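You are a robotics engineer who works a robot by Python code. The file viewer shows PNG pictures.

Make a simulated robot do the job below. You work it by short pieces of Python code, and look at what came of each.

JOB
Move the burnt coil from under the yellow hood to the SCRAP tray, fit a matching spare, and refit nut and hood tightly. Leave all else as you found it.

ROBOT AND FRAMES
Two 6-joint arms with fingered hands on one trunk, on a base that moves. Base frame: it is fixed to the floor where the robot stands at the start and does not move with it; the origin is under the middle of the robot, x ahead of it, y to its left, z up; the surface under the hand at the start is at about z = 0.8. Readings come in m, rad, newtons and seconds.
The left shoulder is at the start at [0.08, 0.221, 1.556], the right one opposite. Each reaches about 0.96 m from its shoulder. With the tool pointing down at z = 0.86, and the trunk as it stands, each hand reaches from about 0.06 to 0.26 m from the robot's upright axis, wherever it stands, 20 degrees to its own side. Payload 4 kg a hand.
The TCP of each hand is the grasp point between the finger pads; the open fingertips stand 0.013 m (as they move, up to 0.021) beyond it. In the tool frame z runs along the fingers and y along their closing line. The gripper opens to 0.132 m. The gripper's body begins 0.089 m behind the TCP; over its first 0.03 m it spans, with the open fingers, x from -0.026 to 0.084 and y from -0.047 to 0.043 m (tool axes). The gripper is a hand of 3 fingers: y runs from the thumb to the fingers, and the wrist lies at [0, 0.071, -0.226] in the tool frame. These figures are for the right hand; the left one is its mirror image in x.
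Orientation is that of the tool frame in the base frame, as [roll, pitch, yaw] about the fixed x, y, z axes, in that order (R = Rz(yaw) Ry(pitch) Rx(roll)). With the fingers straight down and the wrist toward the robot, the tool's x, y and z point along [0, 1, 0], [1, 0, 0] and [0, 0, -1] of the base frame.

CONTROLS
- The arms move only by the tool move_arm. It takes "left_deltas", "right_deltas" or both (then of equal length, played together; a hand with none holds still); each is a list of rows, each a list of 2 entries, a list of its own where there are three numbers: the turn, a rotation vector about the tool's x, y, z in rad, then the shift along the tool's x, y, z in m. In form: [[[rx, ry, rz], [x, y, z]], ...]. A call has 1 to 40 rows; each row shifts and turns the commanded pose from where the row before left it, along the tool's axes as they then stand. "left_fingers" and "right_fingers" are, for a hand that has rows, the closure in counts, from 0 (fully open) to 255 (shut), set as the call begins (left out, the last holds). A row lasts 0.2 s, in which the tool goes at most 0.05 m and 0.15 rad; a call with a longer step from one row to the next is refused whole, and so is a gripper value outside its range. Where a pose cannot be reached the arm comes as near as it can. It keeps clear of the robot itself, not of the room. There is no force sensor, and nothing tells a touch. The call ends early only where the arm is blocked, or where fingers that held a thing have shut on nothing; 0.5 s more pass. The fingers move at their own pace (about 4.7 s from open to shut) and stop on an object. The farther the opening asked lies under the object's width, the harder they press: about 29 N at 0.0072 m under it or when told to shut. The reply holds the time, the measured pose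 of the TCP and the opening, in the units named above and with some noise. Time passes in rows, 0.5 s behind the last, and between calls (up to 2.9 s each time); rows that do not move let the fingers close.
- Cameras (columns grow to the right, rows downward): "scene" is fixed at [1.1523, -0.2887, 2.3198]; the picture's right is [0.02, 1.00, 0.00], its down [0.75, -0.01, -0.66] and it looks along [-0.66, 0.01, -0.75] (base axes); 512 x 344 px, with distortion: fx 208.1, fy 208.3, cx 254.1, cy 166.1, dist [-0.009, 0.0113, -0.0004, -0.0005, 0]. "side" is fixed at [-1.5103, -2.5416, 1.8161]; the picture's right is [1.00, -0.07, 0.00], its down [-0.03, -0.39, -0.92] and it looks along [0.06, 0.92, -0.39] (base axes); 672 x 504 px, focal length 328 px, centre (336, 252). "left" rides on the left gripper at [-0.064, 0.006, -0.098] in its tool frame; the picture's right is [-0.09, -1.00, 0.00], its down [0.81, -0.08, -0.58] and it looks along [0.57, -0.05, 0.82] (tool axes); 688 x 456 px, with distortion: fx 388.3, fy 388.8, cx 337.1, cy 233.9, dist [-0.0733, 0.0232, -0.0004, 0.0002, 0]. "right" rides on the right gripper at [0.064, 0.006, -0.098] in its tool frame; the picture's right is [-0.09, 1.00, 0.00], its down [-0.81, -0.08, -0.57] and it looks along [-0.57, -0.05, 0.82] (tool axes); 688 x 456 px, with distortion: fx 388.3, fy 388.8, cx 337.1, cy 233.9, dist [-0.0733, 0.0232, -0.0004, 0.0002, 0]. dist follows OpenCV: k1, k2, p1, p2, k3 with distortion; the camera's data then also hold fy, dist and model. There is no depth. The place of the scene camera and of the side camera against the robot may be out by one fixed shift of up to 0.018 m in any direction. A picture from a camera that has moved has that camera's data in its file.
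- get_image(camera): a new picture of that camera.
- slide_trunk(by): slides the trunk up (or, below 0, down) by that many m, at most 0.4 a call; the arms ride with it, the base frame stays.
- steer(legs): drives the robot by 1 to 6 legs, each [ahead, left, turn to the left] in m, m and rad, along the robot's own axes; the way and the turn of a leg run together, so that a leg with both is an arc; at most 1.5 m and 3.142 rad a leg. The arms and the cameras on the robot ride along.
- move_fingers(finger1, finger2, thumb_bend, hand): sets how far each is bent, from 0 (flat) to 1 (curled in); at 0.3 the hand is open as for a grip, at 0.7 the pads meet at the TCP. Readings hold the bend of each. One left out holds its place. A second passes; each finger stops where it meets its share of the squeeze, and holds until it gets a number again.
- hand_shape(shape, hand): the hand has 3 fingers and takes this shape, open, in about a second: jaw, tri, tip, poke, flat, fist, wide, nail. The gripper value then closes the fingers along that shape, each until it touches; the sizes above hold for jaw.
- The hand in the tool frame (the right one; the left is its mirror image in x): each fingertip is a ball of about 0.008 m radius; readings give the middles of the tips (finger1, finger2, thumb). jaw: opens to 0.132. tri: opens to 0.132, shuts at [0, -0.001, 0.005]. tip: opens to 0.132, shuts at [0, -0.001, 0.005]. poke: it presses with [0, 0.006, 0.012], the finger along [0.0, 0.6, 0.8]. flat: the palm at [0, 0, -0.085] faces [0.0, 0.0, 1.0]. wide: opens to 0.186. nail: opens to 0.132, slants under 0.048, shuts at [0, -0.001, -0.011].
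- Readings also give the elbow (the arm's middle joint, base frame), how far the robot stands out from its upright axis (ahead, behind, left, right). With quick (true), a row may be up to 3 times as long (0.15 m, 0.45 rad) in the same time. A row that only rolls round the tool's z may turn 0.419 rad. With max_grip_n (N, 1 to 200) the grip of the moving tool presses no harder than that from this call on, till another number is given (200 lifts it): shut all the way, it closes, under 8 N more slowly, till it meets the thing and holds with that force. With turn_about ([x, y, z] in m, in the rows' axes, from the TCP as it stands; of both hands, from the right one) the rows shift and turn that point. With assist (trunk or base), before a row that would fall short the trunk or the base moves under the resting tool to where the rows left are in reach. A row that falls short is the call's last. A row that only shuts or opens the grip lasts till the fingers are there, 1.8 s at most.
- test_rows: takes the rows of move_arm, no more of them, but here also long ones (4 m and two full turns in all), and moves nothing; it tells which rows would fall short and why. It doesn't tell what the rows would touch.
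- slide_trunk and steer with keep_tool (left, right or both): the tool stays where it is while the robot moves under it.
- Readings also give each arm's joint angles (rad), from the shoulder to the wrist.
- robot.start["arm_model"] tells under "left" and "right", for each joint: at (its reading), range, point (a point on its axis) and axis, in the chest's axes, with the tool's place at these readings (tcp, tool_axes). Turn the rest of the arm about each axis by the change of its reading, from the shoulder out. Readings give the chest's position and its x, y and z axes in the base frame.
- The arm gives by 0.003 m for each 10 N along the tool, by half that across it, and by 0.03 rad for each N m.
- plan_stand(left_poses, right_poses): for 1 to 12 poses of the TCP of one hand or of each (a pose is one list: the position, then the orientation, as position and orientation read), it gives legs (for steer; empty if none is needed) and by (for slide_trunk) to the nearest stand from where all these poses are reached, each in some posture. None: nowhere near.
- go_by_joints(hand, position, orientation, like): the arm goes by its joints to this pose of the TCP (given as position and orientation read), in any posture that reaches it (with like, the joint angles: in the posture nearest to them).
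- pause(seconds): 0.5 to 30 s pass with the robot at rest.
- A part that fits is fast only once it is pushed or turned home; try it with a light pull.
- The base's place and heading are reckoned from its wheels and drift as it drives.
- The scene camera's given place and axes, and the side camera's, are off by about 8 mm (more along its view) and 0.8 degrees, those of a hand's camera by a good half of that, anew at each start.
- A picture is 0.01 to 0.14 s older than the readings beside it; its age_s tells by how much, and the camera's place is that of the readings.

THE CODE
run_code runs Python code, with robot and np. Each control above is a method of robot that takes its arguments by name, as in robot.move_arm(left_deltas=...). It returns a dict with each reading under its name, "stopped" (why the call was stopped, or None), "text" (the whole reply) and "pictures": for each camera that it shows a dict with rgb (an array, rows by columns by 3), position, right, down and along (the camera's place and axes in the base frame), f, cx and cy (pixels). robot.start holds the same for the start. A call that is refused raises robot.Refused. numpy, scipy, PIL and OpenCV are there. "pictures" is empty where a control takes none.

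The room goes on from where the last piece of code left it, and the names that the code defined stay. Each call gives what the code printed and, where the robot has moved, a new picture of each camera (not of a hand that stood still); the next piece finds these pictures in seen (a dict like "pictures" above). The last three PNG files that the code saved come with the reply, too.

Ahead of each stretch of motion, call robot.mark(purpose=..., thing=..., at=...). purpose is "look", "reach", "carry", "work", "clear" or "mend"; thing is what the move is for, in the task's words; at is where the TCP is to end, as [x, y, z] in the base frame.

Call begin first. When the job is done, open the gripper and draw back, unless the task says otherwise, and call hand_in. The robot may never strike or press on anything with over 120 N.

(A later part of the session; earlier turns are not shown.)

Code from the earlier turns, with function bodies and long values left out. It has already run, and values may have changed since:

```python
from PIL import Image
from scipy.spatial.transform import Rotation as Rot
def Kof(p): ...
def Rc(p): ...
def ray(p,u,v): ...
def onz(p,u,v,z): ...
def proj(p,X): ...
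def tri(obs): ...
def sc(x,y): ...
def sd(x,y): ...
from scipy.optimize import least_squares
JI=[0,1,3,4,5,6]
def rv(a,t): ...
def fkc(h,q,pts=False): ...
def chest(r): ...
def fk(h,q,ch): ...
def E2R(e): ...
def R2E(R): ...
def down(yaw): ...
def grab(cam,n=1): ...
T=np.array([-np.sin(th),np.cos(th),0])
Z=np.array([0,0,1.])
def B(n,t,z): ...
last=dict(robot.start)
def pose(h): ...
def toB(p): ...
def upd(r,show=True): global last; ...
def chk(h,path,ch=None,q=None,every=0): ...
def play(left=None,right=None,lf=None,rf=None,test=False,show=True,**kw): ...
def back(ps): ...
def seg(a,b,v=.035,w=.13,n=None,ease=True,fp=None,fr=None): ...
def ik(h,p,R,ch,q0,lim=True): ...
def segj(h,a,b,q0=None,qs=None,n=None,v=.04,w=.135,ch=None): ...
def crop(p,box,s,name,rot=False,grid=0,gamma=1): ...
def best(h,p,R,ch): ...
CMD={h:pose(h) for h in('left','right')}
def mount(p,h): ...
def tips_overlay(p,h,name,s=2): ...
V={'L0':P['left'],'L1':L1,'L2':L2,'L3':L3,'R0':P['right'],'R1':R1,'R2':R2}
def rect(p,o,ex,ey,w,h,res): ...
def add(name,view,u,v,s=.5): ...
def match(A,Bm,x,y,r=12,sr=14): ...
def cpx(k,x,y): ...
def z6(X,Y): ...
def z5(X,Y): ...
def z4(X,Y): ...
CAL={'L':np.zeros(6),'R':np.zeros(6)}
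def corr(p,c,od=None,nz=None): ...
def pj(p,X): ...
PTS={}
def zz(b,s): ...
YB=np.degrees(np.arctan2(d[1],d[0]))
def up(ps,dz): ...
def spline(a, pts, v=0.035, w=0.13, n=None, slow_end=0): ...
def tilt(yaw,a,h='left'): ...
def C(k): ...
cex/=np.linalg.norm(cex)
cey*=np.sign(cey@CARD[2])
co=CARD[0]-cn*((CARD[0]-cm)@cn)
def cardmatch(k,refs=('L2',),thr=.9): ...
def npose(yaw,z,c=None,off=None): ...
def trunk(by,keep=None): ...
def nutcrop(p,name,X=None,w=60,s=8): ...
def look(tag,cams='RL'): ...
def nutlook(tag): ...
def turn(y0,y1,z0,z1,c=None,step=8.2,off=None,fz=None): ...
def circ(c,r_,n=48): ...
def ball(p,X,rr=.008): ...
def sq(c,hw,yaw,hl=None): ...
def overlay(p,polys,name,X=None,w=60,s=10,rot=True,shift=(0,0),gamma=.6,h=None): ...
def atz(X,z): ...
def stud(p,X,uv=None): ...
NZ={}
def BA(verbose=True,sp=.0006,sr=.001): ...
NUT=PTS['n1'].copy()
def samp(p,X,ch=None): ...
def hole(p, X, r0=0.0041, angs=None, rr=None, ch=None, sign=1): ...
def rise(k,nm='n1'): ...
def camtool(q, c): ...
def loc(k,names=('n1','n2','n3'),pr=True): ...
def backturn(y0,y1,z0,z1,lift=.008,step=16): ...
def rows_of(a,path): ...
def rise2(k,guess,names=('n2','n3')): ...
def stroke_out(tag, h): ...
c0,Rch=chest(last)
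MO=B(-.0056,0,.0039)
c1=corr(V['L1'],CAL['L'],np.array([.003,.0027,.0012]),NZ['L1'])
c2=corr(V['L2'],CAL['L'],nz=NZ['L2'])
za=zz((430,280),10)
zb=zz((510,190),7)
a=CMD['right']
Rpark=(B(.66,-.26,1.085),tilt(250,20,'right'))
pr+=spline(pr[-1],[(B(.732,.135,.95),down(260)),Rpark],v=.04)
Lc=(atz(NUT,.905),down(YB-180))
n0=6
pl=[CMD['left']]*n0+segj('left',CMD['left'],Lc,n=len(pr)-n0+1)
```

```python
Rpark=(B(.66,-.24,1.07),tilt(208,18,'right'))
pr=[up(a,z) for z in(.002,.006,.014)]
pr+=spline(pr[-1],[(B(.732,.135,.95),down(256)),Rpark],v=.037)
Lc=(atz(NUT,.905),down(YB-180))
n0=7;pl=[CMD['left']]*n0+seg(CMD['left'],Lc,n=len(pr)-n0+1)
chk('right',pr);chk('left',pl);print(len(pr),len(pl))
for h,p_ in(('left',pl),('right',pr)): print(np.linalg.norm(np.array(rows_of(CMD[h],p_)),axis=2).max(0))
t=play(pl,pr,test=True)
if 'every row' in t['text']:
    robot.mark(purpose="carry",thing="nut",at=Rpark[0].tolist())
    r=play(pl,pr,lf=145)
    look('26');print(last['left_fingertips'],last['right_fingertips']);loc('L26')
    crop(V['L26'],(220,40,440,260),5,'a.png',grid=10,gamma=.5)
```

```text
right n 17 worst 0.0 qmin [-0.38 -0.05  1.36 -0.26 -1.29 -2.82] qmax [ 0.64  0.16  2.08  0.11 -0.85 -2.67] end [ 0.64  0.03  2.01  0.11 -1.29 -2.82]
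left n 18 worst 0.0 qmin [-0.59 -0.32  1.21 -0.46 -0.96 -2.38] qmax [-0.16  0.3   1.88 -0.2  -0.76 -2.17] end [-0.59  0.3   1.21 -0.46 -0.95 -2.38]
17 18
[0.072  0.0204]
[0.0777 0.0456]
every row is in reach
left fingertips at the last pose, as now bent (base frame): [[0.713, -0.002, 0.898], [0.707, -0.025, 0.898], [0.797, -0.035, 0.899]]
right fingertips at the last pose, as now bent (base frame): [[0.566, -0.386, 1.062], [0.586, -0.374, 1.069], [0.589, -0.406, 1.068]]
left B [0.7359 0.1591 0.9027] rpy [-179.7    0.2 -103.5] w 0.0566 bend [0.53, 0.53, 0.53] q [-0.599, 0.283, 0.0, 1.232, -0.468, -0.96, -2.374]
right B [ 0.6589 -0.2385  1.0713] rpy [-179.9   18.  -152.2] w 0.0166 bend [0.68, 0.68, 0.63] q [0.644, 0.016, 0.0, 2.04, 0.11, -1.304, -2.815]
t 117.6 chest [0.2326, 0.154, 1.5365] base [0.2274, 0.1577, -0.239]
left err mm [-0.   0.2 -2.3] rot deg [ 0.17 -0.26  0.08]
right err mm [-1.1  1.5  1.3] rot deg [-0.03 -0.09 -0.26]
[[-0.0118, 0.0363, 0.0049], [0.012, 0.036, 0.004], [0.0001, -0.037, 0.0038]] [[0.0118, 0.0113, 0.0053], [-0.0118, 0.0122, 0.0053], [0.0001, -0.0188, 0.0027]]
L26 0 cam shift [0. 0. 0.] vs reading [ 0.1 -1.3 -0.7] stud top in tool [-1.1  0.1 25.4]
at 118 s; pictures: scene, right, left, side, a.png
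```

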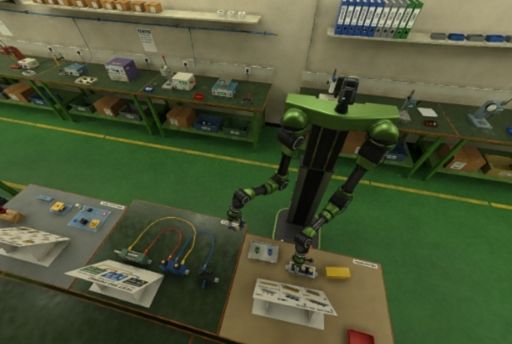

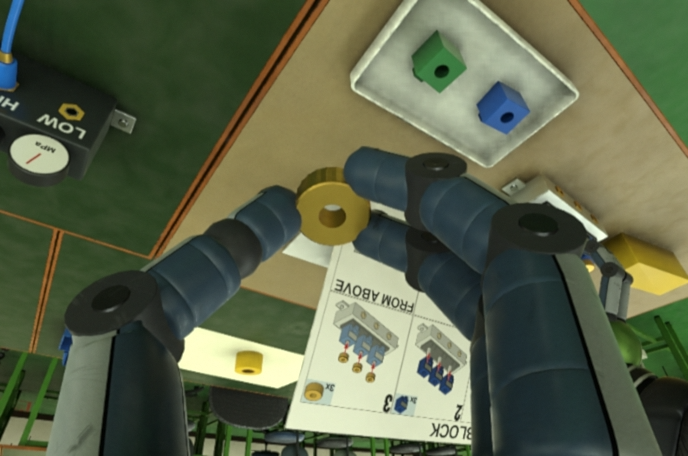

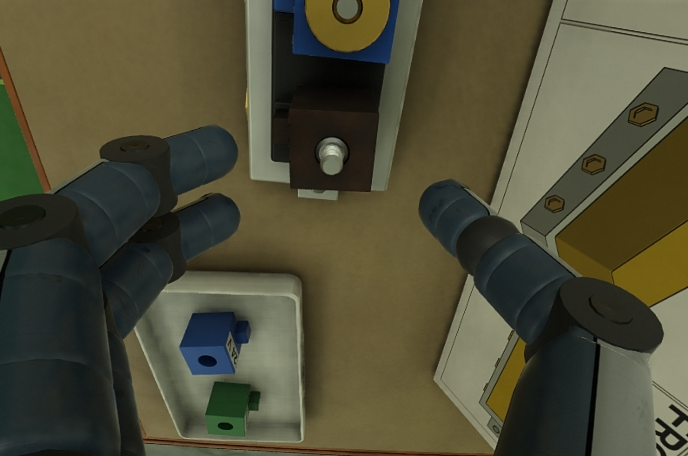

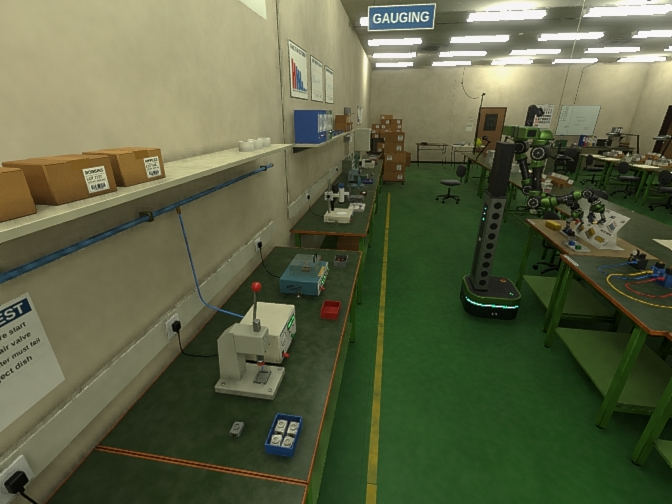

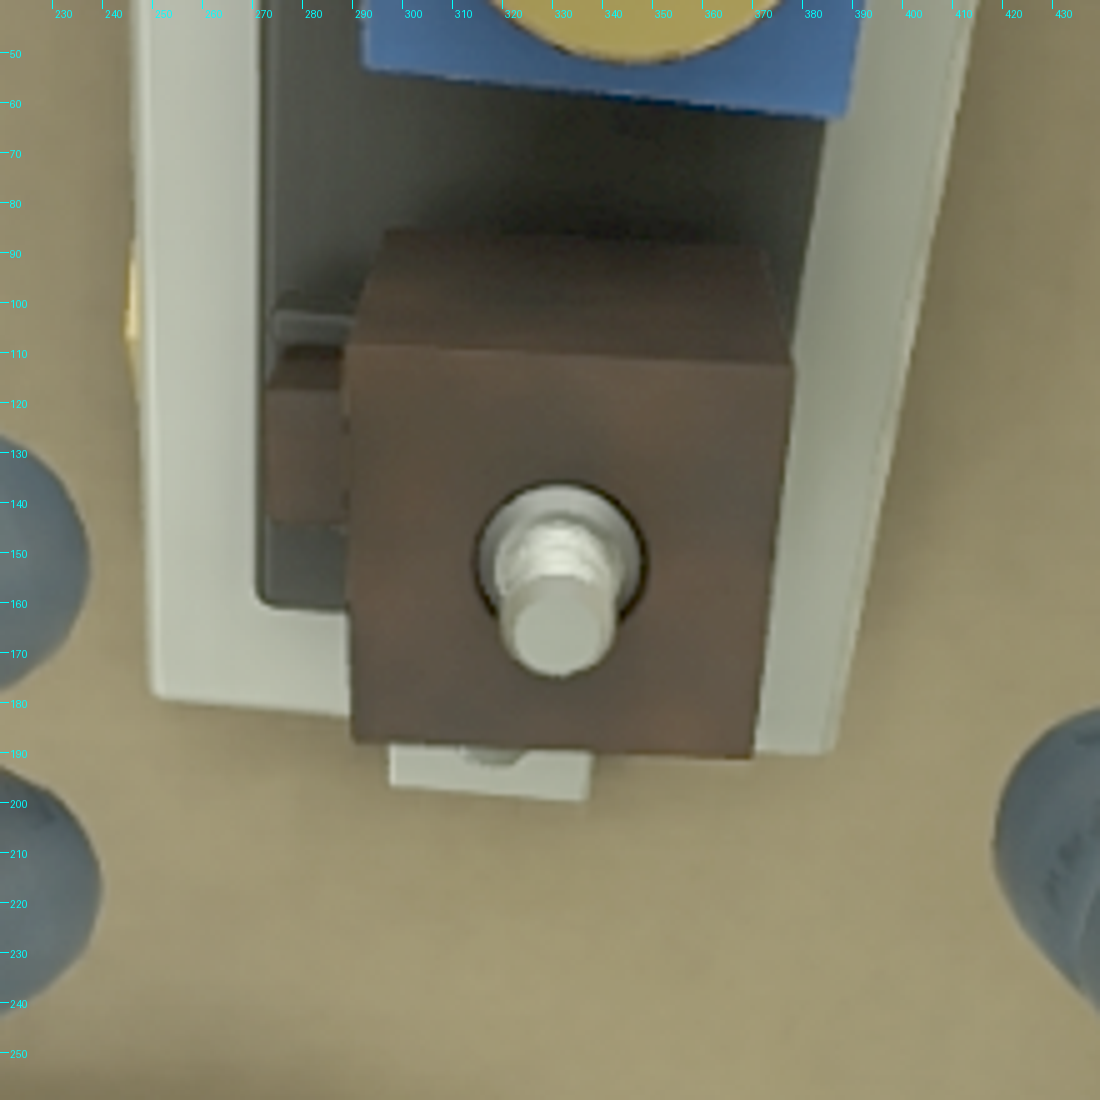

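```python
def pnp(k,pts,sig=.5,pr=True):
    p=C(k)
    def f(x):
        q=corr(p,np.zeros(6),nz=x)
        return np.concatenate([(pj(q,PTS[n] if isinstance(n,str) else n)[0]-s)/sig for n,s in pts]+[x/([.001]*3+[.0015]*3)])
    s=least_squares(f,np.zeros(6),x_scale=.001,loss='soft_l1',f_scale=2);q=corr(p,np.zeros(6),nz=s.x);tp,tR=camtool(q,k[0])
    if pr: print(k,'shift',(toB(s.x[:3])*1000).round(1),(s.x[3:]*1000).round(1),'res',(s.fun[:-6]*sig).round(1),'tool',toB(tp),'tool-cmd',(toB(tp-CMD['left' if k[0]=='L' else 'right'][0])*1000).round(1))
    return q,(tp,tR)
za=zz((220,40),5)
pts=[('n1',za(558,638)),('mfr',za(363,68)),('mbr',za(846,120)),('kfr',za(151,697)),('tabRf',za(389,785)),('tabRb',za(587,800)),('bh',(207,361))]
q,(tp,tR)=pnp('L26',pts)
cs=np.array([onz(q,*za(*a_),.8657) for a_ in[(348,342),(795,364),(753,760),(352,742)]]);print(toB(cs),toB(cs.mean(0)))
d=cs[1]+cs[2]-cs[0]-cs[3];yx=np.degrees(np.arctan2(d[1],d[0]));print('burnt yaw',yx,'block',YB-90)
d=PTS['n3']-PTS['n1'];print('stud line',np.degrees(np.arctan2(d[1],d[0])))
c13=corr(V['R13'],CAL['R'],nz=NZ['R13']);cR2=corr(V['R2'],CAL['R'],nz=NZ['R2']);zb=zz((380,335),8)
for a_,b_ in[((515,222),(221,283)),((603,275),(327,247))]: X,e=tri([(c13,*zb(*a_)),(cR2,*z6(*b_))]);print('plug top',toB(X),e)
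```

```text
L26 shift [-0.2  0.4 -0.6] [-0.2 -0.8 -0.2] res [-0.4  0.2  0.2 -1.  -0.2  0.2  0.7  0.1 -0.1  0.2 -0.1  0.7  0.1 -0.4] tool [0.7359 0.1582 0.9015] tool-cmd [-0.  -0.7 -3.5]
[[0.7196 0.1749 0.8657]
 [0.7509 0.1766 0.8657]
 [0.7527 0.1448 0.8657]
 [0.721  0.1431 0.8657]] [0.7361 0.1599 0.8657]
burnt yaw -10.939232709424388 block -13.618467319447234
stud line 76.2031654576091
plug top [ 0.6875 -0.0081  0.8142] [array([ 0.1, -0. ]), array([-0. ,  0.1])]
plug top [ 0.6897 -0.0196  0.8142] [array([ 0.3, -0.2]), array([-0. ,  0.4])]
at 118 s; pictures: none, as the robot has not moved
```

```python
CMD['left']=(tp,tR)
XG=(atz(NUT,.864),down(yx-90))
robot.mark(purpose="reach",thing="burnt coil",at=XG[0].tolist())
r=play(seg(CMD['left'],XG,n=4),lf=160)
r=play([XG]*2,lf=255)
look('27','L');print(last['left_fingertips'])
if .026<last['left_grip_width']<.034:
    robot.mark(purpose="carry",thing="burnt coil",at=B(1.02,.54,.835).tolist())
    r=play([up(XG,z) for z in(.002,.006,.013,.022,.032,.043,.054,.06)])
    look('28','L');print(last['left_fingertips'])
    crop(V['L28'],(230,110,440,300),5,'b.png',grid=10,gamma=.5)
crop(V['L27'],(230,110,440,300),5,'a.png',grid=10,gamma=.5)
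```

```text
left B [0.7358 0.1595 0.8649] rpy [-180.     0.3 -101.5] w 0.0493 bend [0.55, 0.55, 0.55] q [-0.599, 0.319, 0.0, 1.068, -0.532, -0.869, -2.26]
right B [ 0.658  -0.24    1.0709] rpy [-179.9   18.  -152.2] w 0.0166 bend [0.68, 0.68, 0.63] q [0.646, 0.016, 0.0, 2.04, 0.11, -1.304, -2.817]
t 118.8 chest [0.2326, 0.1537, 1.5365] base [0.2274, 0.1577, -0.239]
left err mm [-0.1  0.6  0.9] rot deg [ 0.35 -0.02 -0.53]
left B [0.7356 0.1598 0.8644] rpy [ 179.9    0.3 -101.5] w 0.0289 bend [0.62, 0.62, 0.62] q [-0.599, 0.319, 0.0, 1.066, -0.532, -0.869, -2.262]
right B [ 0.658  -0.2401  1.0709] rpy [-179.9   18.  -152.2] w 0.0166 bend [0.68, 0.68, 0.63] q [0.646, 0.016, 0.0, 2.04, 0.11, -1.304, -2.817]
t 120.4 chest [0.2328, 0.1536, 1.5365] base [0.2274, 0.1577, -0.239]
left err mm [-0.3  0.8  0.4] rot deg [ 0.34  0.11 -0.53]
[[-0.0128, 0.022, 0.0054], [0.0124, 0.022, 0.0054], [-0.0002, -0.0215, 0.003]]
left B [0.7363 0.1611 0.9251] rpy [-180.     0.3 -101.5] w 0.0289 bend [0.62, 0.62, 0.62] q [-0.599, 0.278, 0.0, 1.306, -0.468, -1.042, -2.375]
right B [ 0.6579 -0.2401  1.0709] rpy [-179.9   18.  -152.2] w 0.0171 bend [0.68, 0.69, 0.63] q [0.646, 0.016, 0.0, 2.04, 0.11, -1.304, -2.817]
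t 122.4 chest [0.2326, 0.1538, 1.5365] base [0.2274, 0.1577, -0.239]
left err mm [0.4 2.1 1.1] rot deg [ 0.35 -0.02 -0.53]
[[-0.0128, 0.022, 0.0054], [0.0124, 0.022, 0.0054], [-0.0002, -0.0215, 0.003]]
at 122 s; pictures: scene, left, side, b.png, a.png
```

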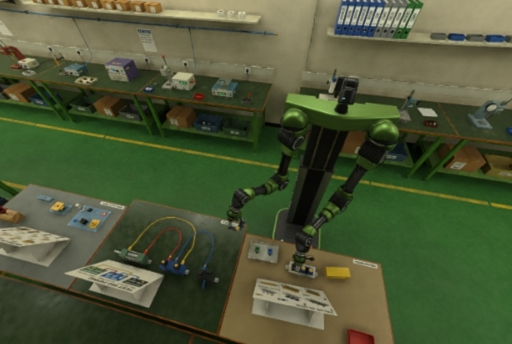

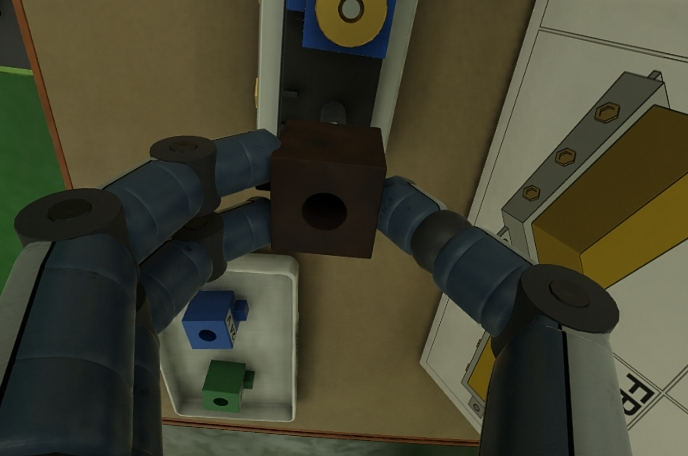

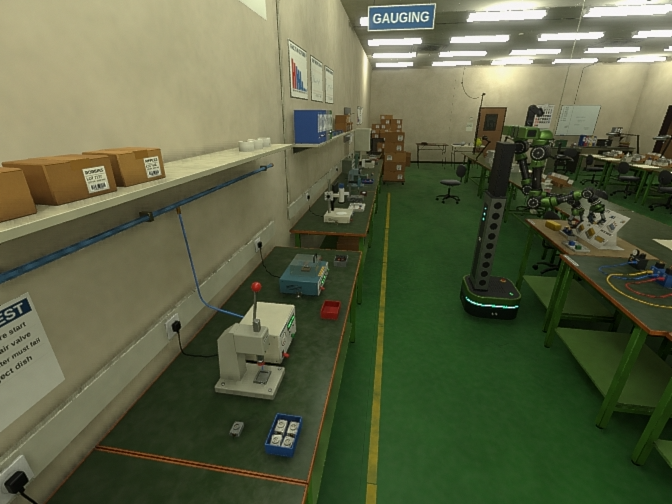

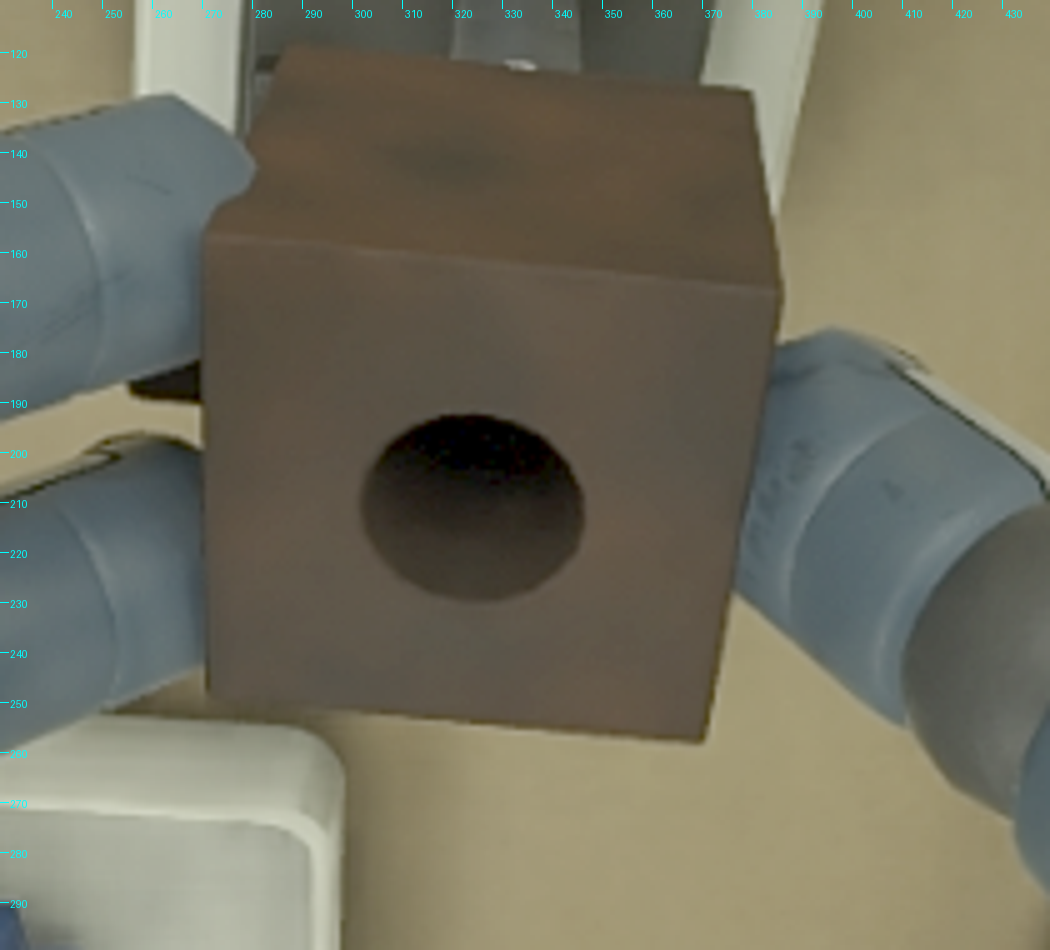

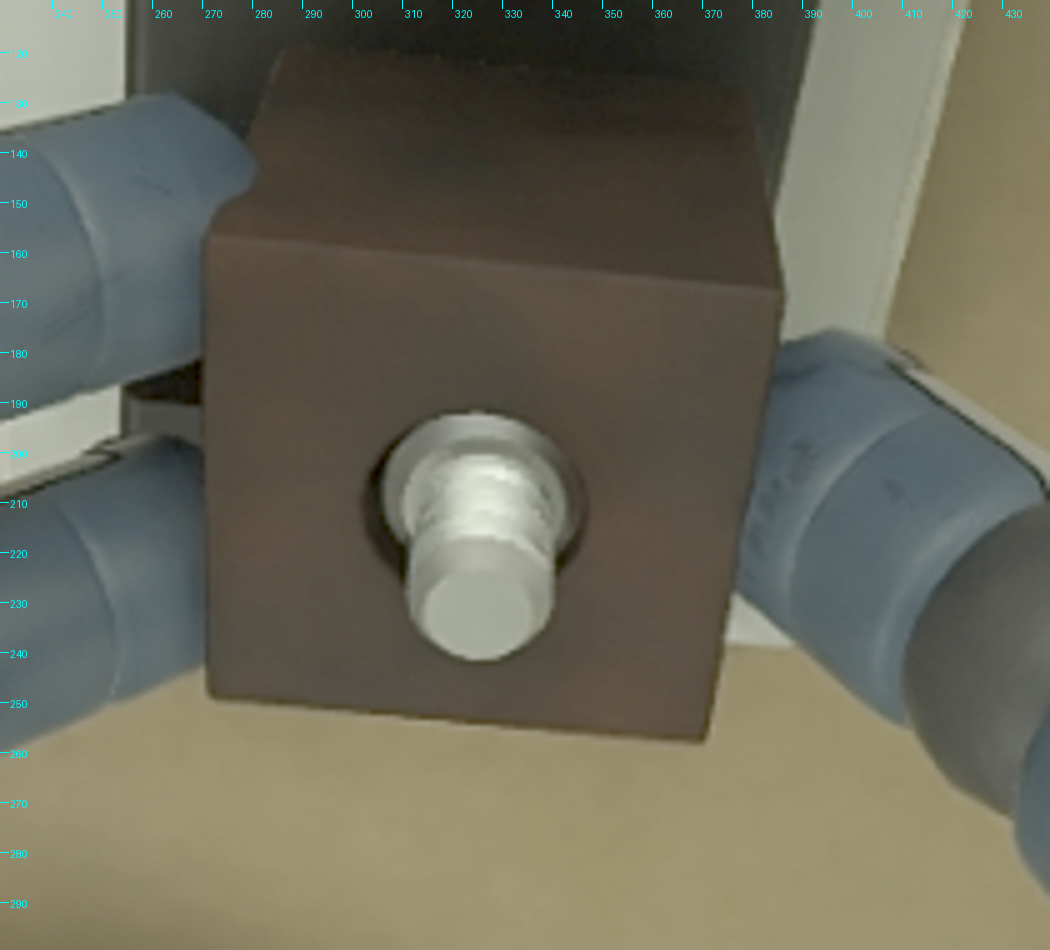

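```python
Rs=rv(T,-np.radians(20))@down(-78)
W1=(B(.86,.535,.925),rv(T,-np.radians(10))@down(-80));W2=(B(1.015,.54,.895),Rs);W3=(B(1.018,.54,.838),Rs)
c0,Rch=chest(last);chL=(c0-.165*Z-MO,Rch)
p1=spline(CMD['left'],[(B(.74,.30,.935),down(-92)),(B(.775,.47,.93),down(-83)),W1])
q=chk('left',p1,ch=(c0-MO,Rch));p2=seg(W1,W2)+seg(W2,W3,v=.015);q=chk('left',p2,ch=chL,q=q)
for z in(.832,.85,.87): print(best('left',B(.6645,-.018,z),down(85.4),chL))
print(np.linalg.norm(np.array(rows_of(CMD['left'],p1)),axis=2).max(0))
```

```text
left n 14 worst 0.0 qmin [-0.58  0.1   1.2  -0.46 -1.08 -2.77] qmax [ 0.16  0.32  1.57 -0.22 -0.69 -2.38] end [ 0.16  0.32  1.2  -0.23 -0.69 -2.74]
left n 11 worst 0.0 qmin [ 0.13  0.39  0.62 -0.44 -1.1  -2.84] qmax [ 0.16  0.77  1.58 -0.16 -0.42 -2.45] end [ 0.13  0.77  0.62 -0.44 -0.42 -2.45]
(np.float64(0.0), array([-0.7509,  0.8366,  0.    ,  0.5865,  0.5598, -1.8507,  0.9525]))
(np.float64(0.0), array([-0.7509,  0.8115,  0.    ,  0.6878,  0.573 , -1.915 ,  0.9954]))
(np.float64(0.0), array([-0.7508,  0.7961,  0.    ,  0.7754,  0.5885, -1.9754,  1.0379]))
[0.0552 0.0359]
at 122 s; pictures: none, as the robot has not moved
```

```python
robot.mark(purpose="carry",thing="burnt coil",at=W3[0].tolist())
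r=play(p1)
if not r['stopped']:
    r=trunk(-.165,'left')
    if not r['stopped'] and np.linalg.norm(pose('left')[0]-W1[0])<.015:
        CMD['left']=pose('left')
        r=play(seg(CMD['left'],W2))
look('29')
crop(grab('scene',4),(320,270,410,344),10,'a.png',rot=True)
```

```text
left B [0.863  0.5372 0.926 ] rpy [-170.9   -3.8  -80.8] w 0.0283 bend [0.62, 0.62, 0.62] q [0.159, 0.337, 0.0, 1.182, -0.227, -0.679, -2.751]
right B [ 0.6585 -0.2385  1.0721] rpy [-179.8   18.  -152.2] w 0.0161 bend [0.68, 0.68, 0.63] q [0.648, 0.014, 0.0, 2.04, 0.112, -1.304, -2.817]
t 126.5 chest [0.2333, 0.1569, 1.5354] base [0.2274, 0.1577, -0.239]
left err mm [3.  2.2 1. ] rot deg [ 0.24  0.11 -0.52]
left B [0.8632 0.5376 0.9265] rpy [-170.9   -3.8  -80.8] w 0.0283 bend [0.62, 0.62, 0.62] q [0.159, 0.37, 0.0, 1.618, -0.157, -1.14, -2.864]
right B [ 0.6596 -0.2398  0.9065] rpy [-179.8   18.  -152.2] w 0.0161 bend [0.68, 0.68, 0.63] q [0.648, 0.016, 0.0, 2.04, 0.112, -1.306, -2.817]
t 129.4 chest [0.2328, 0.1561, 1.3709] base [0.2274, 0.1577, -0.239]
left meas-CMD [3.2 2.6 1.5]
right meas-CMD [-0.4  0.2  1.5]
left B [1.0149 0.539  0.8951] rpy [-162.4   -8.7  -79.3] w 0.0285 bend [0.62, 0.62, 0.62] q [0.131, 0.714, 0.0, 0.897, -0.297, -0.627, -2.609]
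right B [ 0.6576 -0.2386  0.9069] rpy [-179.8   18.  -152.3] w 0.0175 bend [0.68, 0.68, 0.63] q [0.648, 0.012, 0.0, 2.042, 0.112, -1.302, -2.817]
t 131.1 chest [0.2332, 0.156, 1.3711] base [0.2274, 0.1577, -0.239]
left err mm [-0.1 -1.   0.1] rot deg [-0.28  0.41  0.01]
at 131 s; pictures: scene, right, left, side, a.png
```

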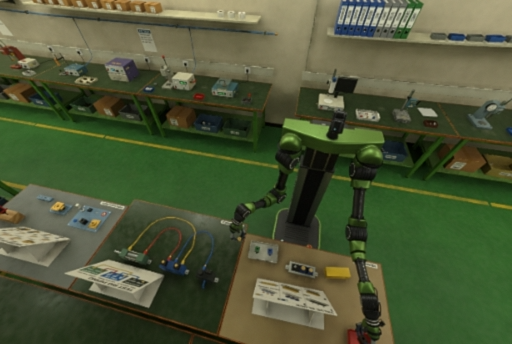

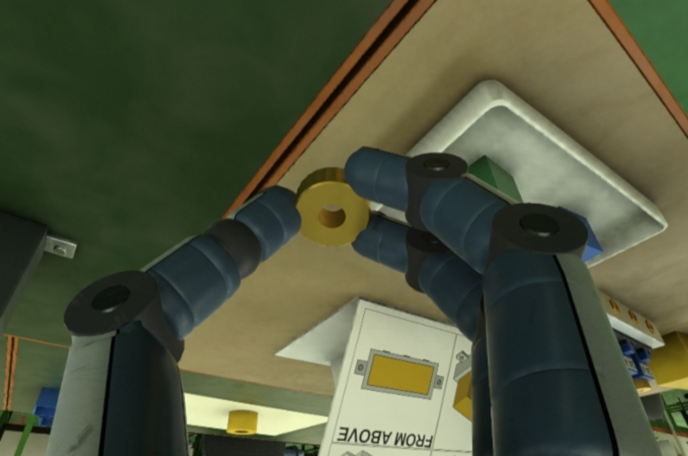

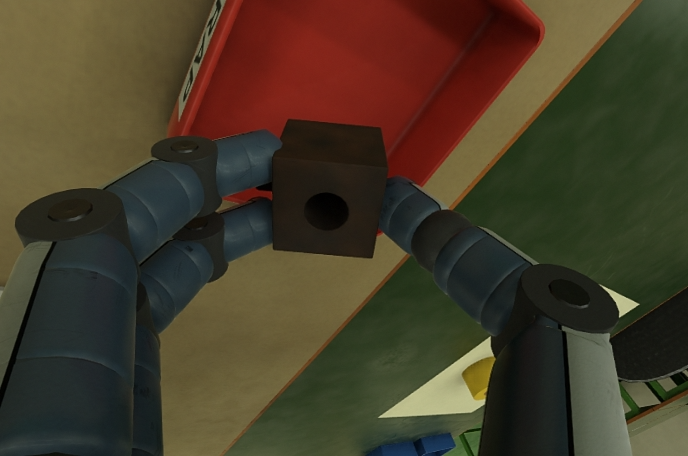

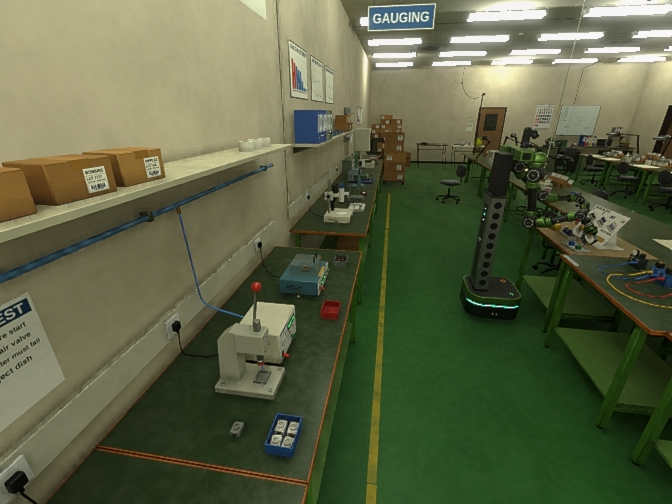

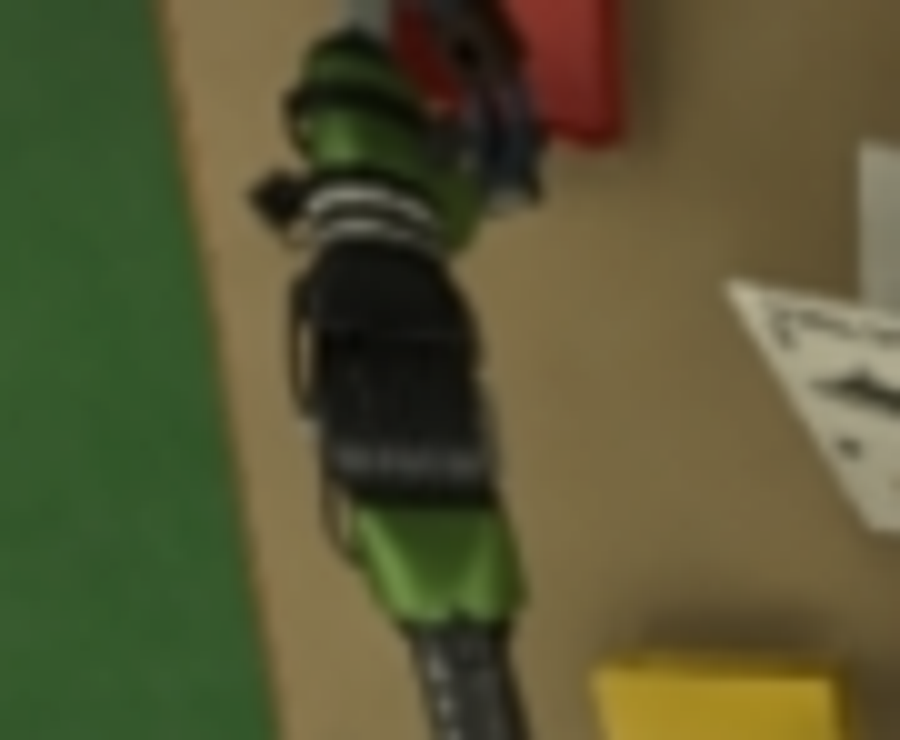

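```python
q29=C('L29')
print([toB(onz(q29,u,v,.837)) for u,v in[(545,27),(400,215),(240,0),(187,130),(250,203)]])
def fingerballs(w):
    e=w/2+.0075;o=[]
    for x in(.012,-.012):
        pts=[np.array([x,e,.007]),np.array([x,e+.022,-.009]),np.array([x,e*.5+.043,-.044])]
        for a_,b_ in zip(pts,pts[1:]): o+=[a_+(b_-a_)*s for s in np.linspace(0,1,5)]
    pts=[np.array([0,-e,.006]),np.array([0,-e-.012,-.016]),np.array([0,-e*.5-.041,-.05])]
    for a_,b_ in zip(pts,pts[1:]): o+=[a_+(b_-a_)*s for s in np.linspace(0,1,5)]
    return np.array(o)
rimB=[(.981,.492),(.981,.614),(1.093,.614),(1.093,.492),(.981,.492)]
rim=np.array([B(a_[0]+(b_[0]-a_[0])*s,a_[1]+(b_[1]-a_[1])*s,z) for a_,b_ in zip(rimB,rimB[1:]) for s in np.linspace(0,1,30) for z in(.837,.828,.82)])
FB=fingerballs(.042);chN=(chest(last)[0]-MO,chest(last)[1])
coilpts=np.array([[x,y,.0305] for x in(-.016,.016) for y in(-.016,.016)]+[[x,.024,.0305] for x in(-.006,.006)])
res=[]
for yaw in(-45,-60,-75):
  for tl in(14,20,26):
    R=rv(T,-np.radians(tl))@down(yaw);z=.803-(coilpts@R.T)[:,2].min()
    for n_ in(1.02,1.03,1.04,1.05):
      for t_ in(.545,.56):
        p=B(n_,t_,z);cl=np.linalg.norm((p+FB@R.T)[:,None]-rim[None],axis=2).min()-.01
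        q,e=ik('left',p,R,chN,last['left_joint angles'])
        if e<1e-4 and q[3]>.36: res.append((round(cl,4),yaw,tl,n_,t_,round(z,4),round(q[3],2)))
for x in sorted(res)[::-1][:12]: print(x)
```

```text
[array([1.0949, 0.6202, 0.837 ]), array([1.1005, 0.5113, 0.837 ]), array([0.9818, 0.5685, 0.837 ]), array([0.9819, 0.5179, 0.837 ]), array([1.0193, 0.4925, 0.837 ])]
(np.float64(-0.0045), -45, 26, 1.03, 0.545, np.float64(0.84), np.float64(0.37))
(np.float64(-0.0051), -75, 26, 1.04, 0.56, np.float64(0.8409), np.float64(0.43))
(np.float64(-0.0055), -75, 26, 1.04, 0.545, np.float64(0.8409), np.float64(0.47))
(np.float64(-0.0056), -75, 26, 1.02, 0.545, np.float64(0.8409), np.float64(0.72))
(np.float64(-0.0057), -75, 26, 1.02, 0.56, np.float64(0.8409), np.float64(0.7))
(np.float64(-0.0061), -45, 26, 1.02, 0.545, np.float64(0.84), np.float64(0.56))
(np.float64(-0.0064), -75, 20, 1.03, 0.545, np.float64(0.8398), np.float64(0.44))
(np.float64(-0.0065), -45, 26, 1.02, 0.56, np.float64(0.84), np.float64(0.54))
(np.float64(-0.0066), -75, 20, 1.03, 0.56, np.float64(0.8398), np.float64(0.39))
(np.float64(-0.0074), -60, 20, 1.02, 0.545, np.float64(0.8394), np.float64(0.5))
(np.float64(-0.0075), -60, 20, 1.02, 0.56, np.float64(0.8394), np.float64(0.47))
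(np.float64(-0.0078), -75, 20, 1.02, 0.545, np.float64(0.8398), np.float64(0.6))
at 131 s; pictures: none, as the robot has not moved
```

```python
res=[]
for dz in(-.06,-.08):
 chX=(chN[0]+dz*Z,chN[1])
 for yaw in(-60,-75):
  for tl in(5,9,13,17):
    R=rv(T,-np.radians(tl))@down(yaw);z=.803-(coilpts@R.T)[:,2].min()
    for n_ in(1.025,1.035,1.045,1.055):
      for t_ in(.545,.56):
        p=B(n_,t_,z);cl=np.linalg.norm((p+FB@R.T)[:,None]-rim[None],axis=2).min()-.01
        q,e=ik('left',p,R,chX,last['left_joint angles'])
        if e<1e-4 and q[3]>.38: res.append((float(round(cl,4)),dz,yaw,tl,n_,t_,float(round(z,4)),float(round(q[3],2))))
for dz in(-.06,-.08):
    for x in sorted([x for x in res if x[1]==dz])[::-1][:6]: print(x)
    print(ik('right',*pose('right'),(chN[0]+dz*Z,chN[1]),last['right_joint angles']))
```

```text
(0.0005, -0.06, -75, 17, 1.045, 0.56, 0.8392, 0.52)
(0.0004, -0.06, -75, 17, 1.045, 0.545, 0.8392, 0.55)
(-0.0005, -0.06, -60, 17, 1.045, 0.545, 0.8388, 0.4)
(-0.0025, -0.06, -60, 17, 1.035, 0.56, 0.8388, 0.56)
(-0.0027, -0.06, -60, 17, 1.035, 0.545, 0.8388, 0.59)
(-0.0052, -0.06, -75, 13, 1.025, 0.56, 0.8381, 0.64)
(array([ 0.6497,  0.091 ,  0.    ,  2.1527,  0.1077, -1.4933, -2.7973]), np.float64(8.571105859217132e-10))
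(0.006, -0.08, -60, 17, 1.045, 0.56, 0.8388, 0.53)
(0.0031, -0.08, -75, 17, 1.055, 0.56, 0.8392, 0.48)
(0.003, -0.08, -75, 17, 1.055, 0.545, 0.8392, 0.52)
(0.0021, -0.08, -75, 13, 1.045, 0.56, 0.8381, 0.45)
(0.002, -0.08, -75, 13, 1.045, 0.545, 0.8381, 0.49)
(0.0005, -0.08, -75, 17, 1.045, 0.56, 0.8392, 0.63)
(array([ 0.6496,  0.1231,  0.    ,  2.182 ,  0.1074, -1.5543, -2.7907]), np.float64(2.3225116855027084e-08))
at 131 s; pictures: none, as the robot has not moved
```

```python
res=[];FB=fingerballs(.040)
for yaw in(-10,-20,-30,-45,-75,-95):
  for tl in(10,16,22,28,34):
    R=rv(T,-np.radians(tl))@down(yaw);z0=.8015-(coilpts@R.T)[:,2].min()
    for n_ in(1.0,1.01,1.02,1.03):
      for t_ in(.545,.558,.57):
        for dz in np.arange(.001,.02,.002):
            p=B(n_,t_,z0+dz);cl=np.linalg.norm((p+FB@R.T)[:,None]-rim[None],axis=2).min()-.01
            if cl>.003: break
        else: continue
        cc=toB(p+np.vstack([coilpts,coilpts[:4]-[0,0,.032]])@R.T)[:,0].min()-.982
        if cc<.004: continue
        q,e=ik('left',p,R,chN,last['left_joint angles'])
        if e<1e-4 and q[3]>.36: res.append([dz,cl,yaw,tl,n_,t_,p[2],q[3],cc])
print(np.array(sorted(res)[:14]))
```

```text
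[[  0.001    0.0055 -30.      34.       1.03     0.57     0.8389   0.43     0.0308]
 [  0.001    0.0056 -30.      34.       1.03     0.558    0.8389   0.4569   0.0308]
 [  0.001    0.0058 -20.      34.       1.02     0.558    0.8376   0.5153   0.0226]
 [  0.001    0.006  -10.      34.       1.01     0.558    0.8373   0.5665   0.013 ]
 [  0.001    0.0061 -10.      34.       1.02     0.558    0.8373   0.3805   0.023 ]
 [  0.003    0.0038 -20.      34.       1.02     0.57     0.8396   0.5132   0.0226]
 [  0.007    0.0031 -30.      28.       1.02     0.57     0.8447   0.4644   0.0198]
 [  0.007    0.0031 -30.      28.       1.02     0.558    0.8447   0.488    0.0198]
 [  0.007    0.004  -10.      34.       1.02     0.57     0.8433   0.4306   0.023 ]
 [  0.007    0.004  -10.      34.       1.01     0.57     0.8433   0.5933   0.013 ]
 [  0.011    0.003  -20.      34.       1.01     0.558    0.8476   0.7054   0.0126]
 [  0.011    0.0035 -10.      28.       1.01     0.545    0.8474   0.4285   0.0122]
 [  0.011    0.0037 -45.      28.       1.03     0.545    0.8497   0.5501   0.0279]
 [  0.011    0.0037 -45.      28.       1.03     0.558    0.8497   0.531    0.0279]]
at 131 s; pictures: none, as the robot has not moved
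```

```python
Rs=rv(T,-np.radians(31))@down(-30);W3=(B(1.026,.56,.8405),Rs)
pl=seg(CMD['left'],up(W3,.035),w=.14)+[up(W3,z) for z in(.022,.011,.004,0)]
chk('left',pl,ch=chN)
print([round(np.linalg.norm((p+fingerballs(.029)@R.T)[:,None]-rim[None],axis=2).min()-.01,4) for p,R in pl],np.linalg.norm((W3[0]+FB@Rs.T)[:,None]-rim[None],axis=2).min()-.01,(W3[0]+coilpts@Rs.T)[:,2].min())
t=play(pl,test=True)
if 'every row' in t['text']:
    robot.mark(purpose="carry",thing="burnt coil",at=W3[0].tolist())
    r=play(pl);look('30','L')
    if not r['stopped']:
        robot.mark(purpose="clear",thing="burnt coil",at=(W3[0]+B(-.03,0,.07)).tolist())
        r=play([W3]*3+[(W3[0]+B(-.3*z,0,z),Rs) for z in(.006,.02,.045,.07)],lf=168)
        look('31','L')
    Image.fromarray(V['L30']['rgb']).save('a.png')
```

```text
left n 12 worst 0.0 qmin [ 0.1   0.7   0.44 -0.97 -0.86 -2.51] qmax [ 0.13  0.86  0.91 -0.36 -0.63 -1.2 ] end [ 0.1   0.86  0.44 -0.97 -0.75 -1.2 ]
[np.float64(0.0335), np.float64(0.0312), np.float64(0.0293), np.float64(0.028), np.float64(0.0273), np.float64(0.0274), np.float64(0.0283), np.float64(0.0292), np.float64(0.0191), np.float64(0.0124), np.float64(0.0082), np.float64(0.0063)] 0.004925535369040118 0.8041635956249995
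every row is in reach
left fingertips at the last pose, as now bent (base frame): [[1.114, 0.28, 0.827], [1.131, 0.269, 0.839], [1.141, 0.313, 0.84]]
left B [1.0284 0.5593 0.8399] rpy [-170.6  -29.5  -32.3] w 0.0288 bend [0.63, 0.63, 0.62] q [0.098, 0.913, 0.0, 0.328, -1.026, -0.717, -1.119]
right B [ 0.6577 -0.2386  0.9067] rpy [-179.8   18.  -152.2] w 0.0176 bend [0.68, 0.68, 0.63] q [0.648, 0.012, 0.0, 2.042, 0.112, -1.302, -2.817]
t 134.2 chest [0.2338, 0.1553, 1.3706] base [0.2274, 0.1577, -0.239]
left err mm [ 2.4 -0.7 -0.6] rot deg [0.03 0.17 0.17]
left B [1.0057 0.5596 0.9095] rpy [-170.8  -29.5  -32.3] w 0.0449 bend [0.56, 0.56, 0.56] q [0.101, 0.681, 0.0, 0.974, -0.738, -0.983, -1.546]
right B [ 0.6576 -0.2386  0.9067] rpy [-179.8   18.  -152.2] w 0.0167 bend [0.68, 0.68, 0.63] q [0.646, 0.014, 0.0, 2.04, 0.11, -1.302, -2.817]
t 136.9 chest [0.2327, 0.1565, 1.3716] base [0.2274, 0.1577, -0.239]
left err mm [ 0.7 -0.4 -1. ] rot deg [-0.11  0.22  0.14]
at 137 s; pictures: scene, left, side, a.png
```

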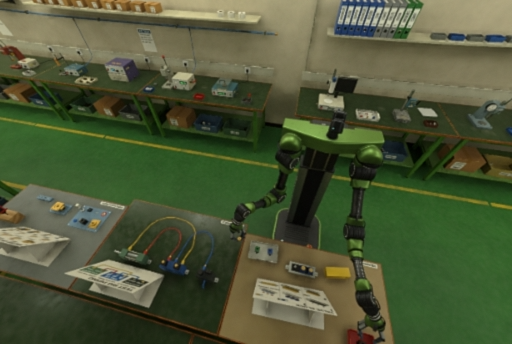

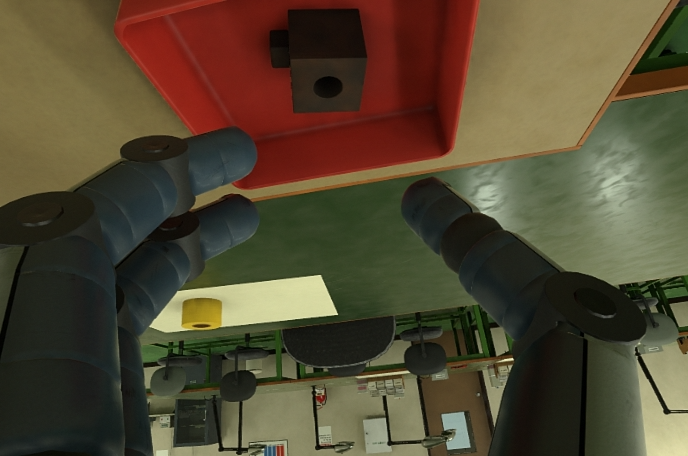

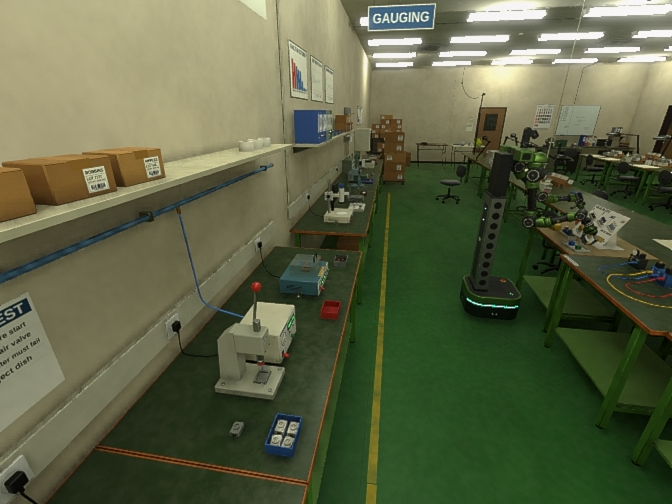

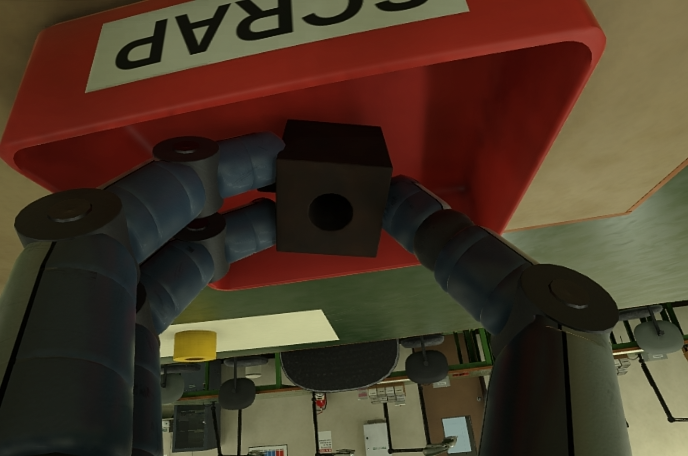

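```python
from scipy.interpolate import PchipInterpolator as PC
def chm(): c=chest(last);return (c[0]-MO,c[1])
def jpath(h,a,qs,b,n=None,v=.042,w=.135,q0=None):
    ch=chm();qa,_=ik(h,*a,ch,last[h+'_joint angles'] if q0 is None else q0);qb,e=ik(h,*b,ch,qs[-1]);Q=np.array([qa]+list(qs[:-1])+[qb])
    if e>.001: print('end short',e)
    ps=[fk(h,q,ch) for q in Q];L=[0]
    for x,y in zip(ps,ps[1:]): L.append(L[-1]+max(np.linalg.norm(y[0]-x[0])/v,Rot.from_matrix(x[1].T@y[1]).magnitude()/w))
    f=PC(np.array(L)/L[-1],Q);(p0,R0),(p1,R1)=ps[0],ps[-1]
    e0=Rot.from_matrix(R0.T@a[1]).as_rotvec();e1=Rot.from_matrix(R1.T@b[1]).as_rotvec()
    def mk(n):
        wt=np.ones(n);wt[0]=wt[-1]=.5;o=[]
        for x in np.minimum(np.cumsum(wt)/wt.sum(),1):
            p,R=fk(h,f(x),ch);o.append((p+(1-x)*(a[0]-p0)+x*(b[0]-p1),Rot.from_matrix(R@Rot.from_rotvec((1-x)*e0+x*e1).as_matrix()).as_matrix()))
        return o
    if n: return mk(n)
    for n in range(3,80):
        o=mk(n);m=np.linalg.norm(np.array(rows_of(a,o)),axis=2).max(0)
        if m[0]<=w and m[1]<=v: return o
def handballs(h,ps,w=.05,extra=()):
    s=1 if h=='right' else -1
    o=[(x,.011) for x in fingerballs(w)]+[([0,0,-.11],.05),([s*.066,.006,-.1],.025),([0,.035,-.17],.05),([0,.071,-.226],.065)]+list(extra)
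    return np.array([ps[0]+ps[1]@np.array(x) for x,_ in o]),np.array([r_ for _,r_ in o])
cardP=np.array([co+x*cex+y*cey for x in np.linspace(0,.44,30) for y in np.linspace(0,.32,22)])
def boxd(P_,lo,hi): b=toB(P_);return np.linalg.norm(np.maximum(0,np.maximum(np.array(lo)-b,b-np.array(hi))),axis=1)
def clear(h,path,other=None,w=.05,extra=()):
    oh='left' if h=='right' else 'right';out=[]
    for i,ps in enumerate(path):
        c,r_=handballs(h,ps,w,extra);c2,r2=handballs(oh,other[min(i,len(other)-1)] if other else pose(oh),.03)
        out.append([(np.linalg.norm(c[:,None]-cardP[None],axis=2).min(1)-r_).min(),(boxd(c,[.697,.124,.79],[.766,.293,.877])-r_).min(),(boxd(c,[.655,.35,.79],[.745,.51,.857])-r_).min(),(boxd(c,[.65,-.125,.79],[.695,-.09,.835])-r_).min(),(np.linalg.norm(c[:,None]-c2[None],axis=2)-r_[:,None]-r2[None]).min(),(c[:,2]-r_).min()-.798])
    out=np.array(out);print(h,'clear card,block,hood,green,hand,bench',out.min(0).round(3),out.argmin(0))
d=PTS['bpl']+PTS['bpr']-PTS['bnl']-PTS['bnr'];d2=PTS['bpl']+PTS['bnl']-PTS['bpr']-PTS['bnr'];YS=(np.degrees(np.arctan2(d[1],d[0]))+90+np.degrees(np.arctan2(d2[1],d2[0])))/2;print(YS)
SA=(atz(PTS['bh'],.866),down(YS))
qA,_=ik('left',B(.78,.52,.94),rv(T,-.35)@down(-20),chm(),last['left_joint angles'])
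qB,e=ik('left',B(.68,.24,.94),rv(rv(Z,-.3)@T,-.42)@down(32),chm(),qA);print(qA,qB,e)
qC,e=ik('left',*SA,chm(),[-.75,.8,0,.77,.59,-1.97,1.03]);print(qC,e)
pl=jpath('left',CMD['left'],[qA,qB,qC],SA,v=.048);chk('left',pl,ch=chm());clear('left',pl)
print(toB(np.array([p for p,_ in pl]))[::2]);t=play(pl,test=True)
```

```text
85.64970521246899
[ 0.0459  0.2072  0.      1.8932 -0.6738 -1.6169 -1.7985] [-0.4841  0.0338  0.      1.9708 -0.3031 -2.0071 -0.3834] 0.092431412778586
[-0.7525  0.808   0.      0.7414  0.5847 -1.9539  1.0303] 7.843650659036418e-15
left n 29 worst 0.0001 qmin [-0.75  0.03  0.74 -0.73 -2.01 -1.8 ] qmax [ 0.1   0.81  1.97  0.58 -1.05  1.03] end [-0.75  0.81  0.74  0.58 -1.95  1.03]
left clear card,block,hood,green,hand,bench [ 0.104 -0.011  0.005  0.059  0.097  0.006] [24 20 12 28 28 24]
[[ 0.9867  0.5639  0.9138]
 [ 0.9099  0.5634  0.9349]
 [ 0.8363  0.5452  0.9507]
 [ 0.7806  0.5203  0.9404]
 [ 0.7494  0.4742  0.915 ]
 [ 0.7322  0.4044  0.8985]
 [ 0.717   0.3351  0.8895]
 [ 0.7014  0.2802  0.8859]
 [ 0.692   0.2425  0.8866]
 [ 0.6903  0.2047  0.879 ]
 [ 0.6911  0.1596  0.8611]
 [ 0.6907  0.1096  0.8418]
 [ 0.6859  0.0589  0.8319]
 [ 0.6755  0.012   0.8415]
 [ 0.6645 -0.018   0.866 ]]
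every row is in reach
left fingertips at the last pose, as now bent (base frame): [[0.671, -0.194, 0.863], [0.672, -0.17, 0.862], [0.609, -0.178, 0.864]]
at 137 s; pictures: scene, side
```

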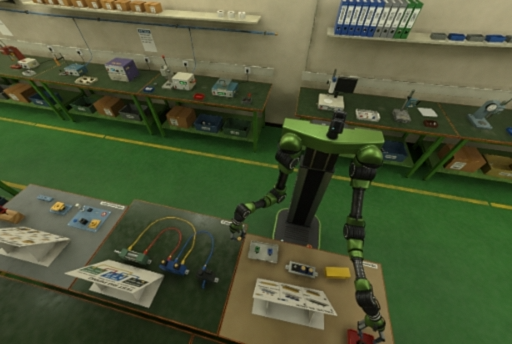

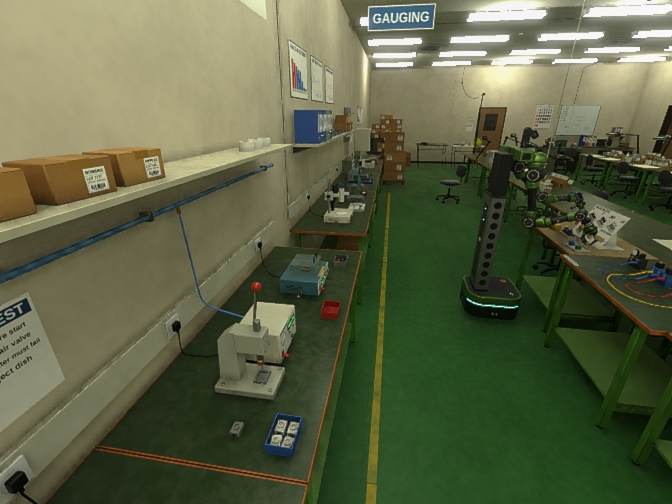

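```python
def wpath(h,a,via,b,qb0,n=None,v=.044,w=.135,fw=None,q5bump=0):
    ch=chm();qa,_=ik(h,*a,ch,last[h+'_joint angles']);qb,e=ik(h,*b,ch,qb0)
    if e>.001: print('end short',e)
    Pp=np.array([a[0]]+list(via)+[b[0]]);L=np.r_[0,np.cumsum(np.linalg.norm(np.diff(Pp,axis=0),axis=1)**.8)];f=PC(L/L[-1],toB(Pp));fw=fw or(lambda x:x)
    S_=np.linspace(0,1,60);q=qa.copy();dense=[]
    for x in S_:
        p=B(*f(x));q[4:]=qa[4:]+(qb[4:]-qa[4:])*fw(x);q[5]+=q5bump*np.sin(np.pi*fw(x))
        def g(y): q[[0,1,3]]=y;return fk(h,q,ch)[0]-p
        s=least_squares(g,np.clip(q[[0,1,3]],[-1.8,-1.1,.35],[1.8,2.1,2.5]),bounds=([-1.86,-1.15,.23],[1.86,2.16,2.56]));g(s.x);dense.append((p,Rot.from_matrix(fk(h,q,ch)[1]).as_matrix()))
    dense[0]=a;dense[-1]=b
    return spline(a,dense[1:],v=v,w=w,n=n)
pl=wpath('left',CMD['left'],[B(.80,.50,.94),B(.69,.30,.94),B(.668,.07,.915)],SA,qC)
chk('left',pl,ch=chm());clear('left',pl,w=.056)
print(np.c_[toB(np.array([p for p,_ in pl])),[np.degrees(np.arccos(-R[2,2])) for _,R in pl]][::2]);t=play(pl,test=True)
print(np.linalg.norm(np.array(rows_of(CMD['left'],pl)),axis=2).max(0))
```

```text
left n 27 worst 0.0 qmin [-0.75 -0.28  0.74 -0.72 -1.96 -1.53] qmax [ 0.14  0.81  2.25  0.58 -1.    1.03] end [-0.75  0.81  0.74  0.58 -1.95  1.03]
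left clear card,block,hood,green,hand,bench [0.113 0.022 0.035 0.06  0.097 0.05 ] [ 0 14 13 26 26 26]
code61:15: RuntimeWarning: invalid value encountered in arccos
  print(np.c_[toB(np.array([p for p,_ in pl])),[np.degrees(np.arccos(-R[2,2])) for _,R in pl]][::2]);t=play(pl,test=True)
[[ 0.994   0.5598  0.9124 33.8877]
 [ 0.9434  0.5548  0.9213 44.1894]
 [ 0.8891  0.5417  0.9306 52.7703]
 [ 0.8371  0.5209  0.9377 59.5964]
 [ 0.7924  0.4945  0.94   64.2664]
 [ 0.749   0.4444  0.94   66.8386]
 [ 0.7104  0.3697  0.94   67.109 ]
 [ 0.6881  0.2882  0.9399 65.2512]
 [ 0.6776  0.2037  0.935  60.5173]
 [ 0.6709  0.1193  0.9243 52.115 ]
 [ 0.6671  0.0516  0.9095 40.0148]
 [ 0.6652  0.0103  0.8871 25.9789]
 [ 0.6646 -0.0123  0.8704 11.2293]
 [ 0.6645 -0.018   0.866      nan]]
every row is in reach
left fingertips at the last pose, as now bent (base frame): [[0.671, -0.195, 0.863], [0.672, -0.171, 0.862], [0.609, -0.178, 0.864]]
[0.131  0.0427]
at 137 s; pictures: scene, side
```

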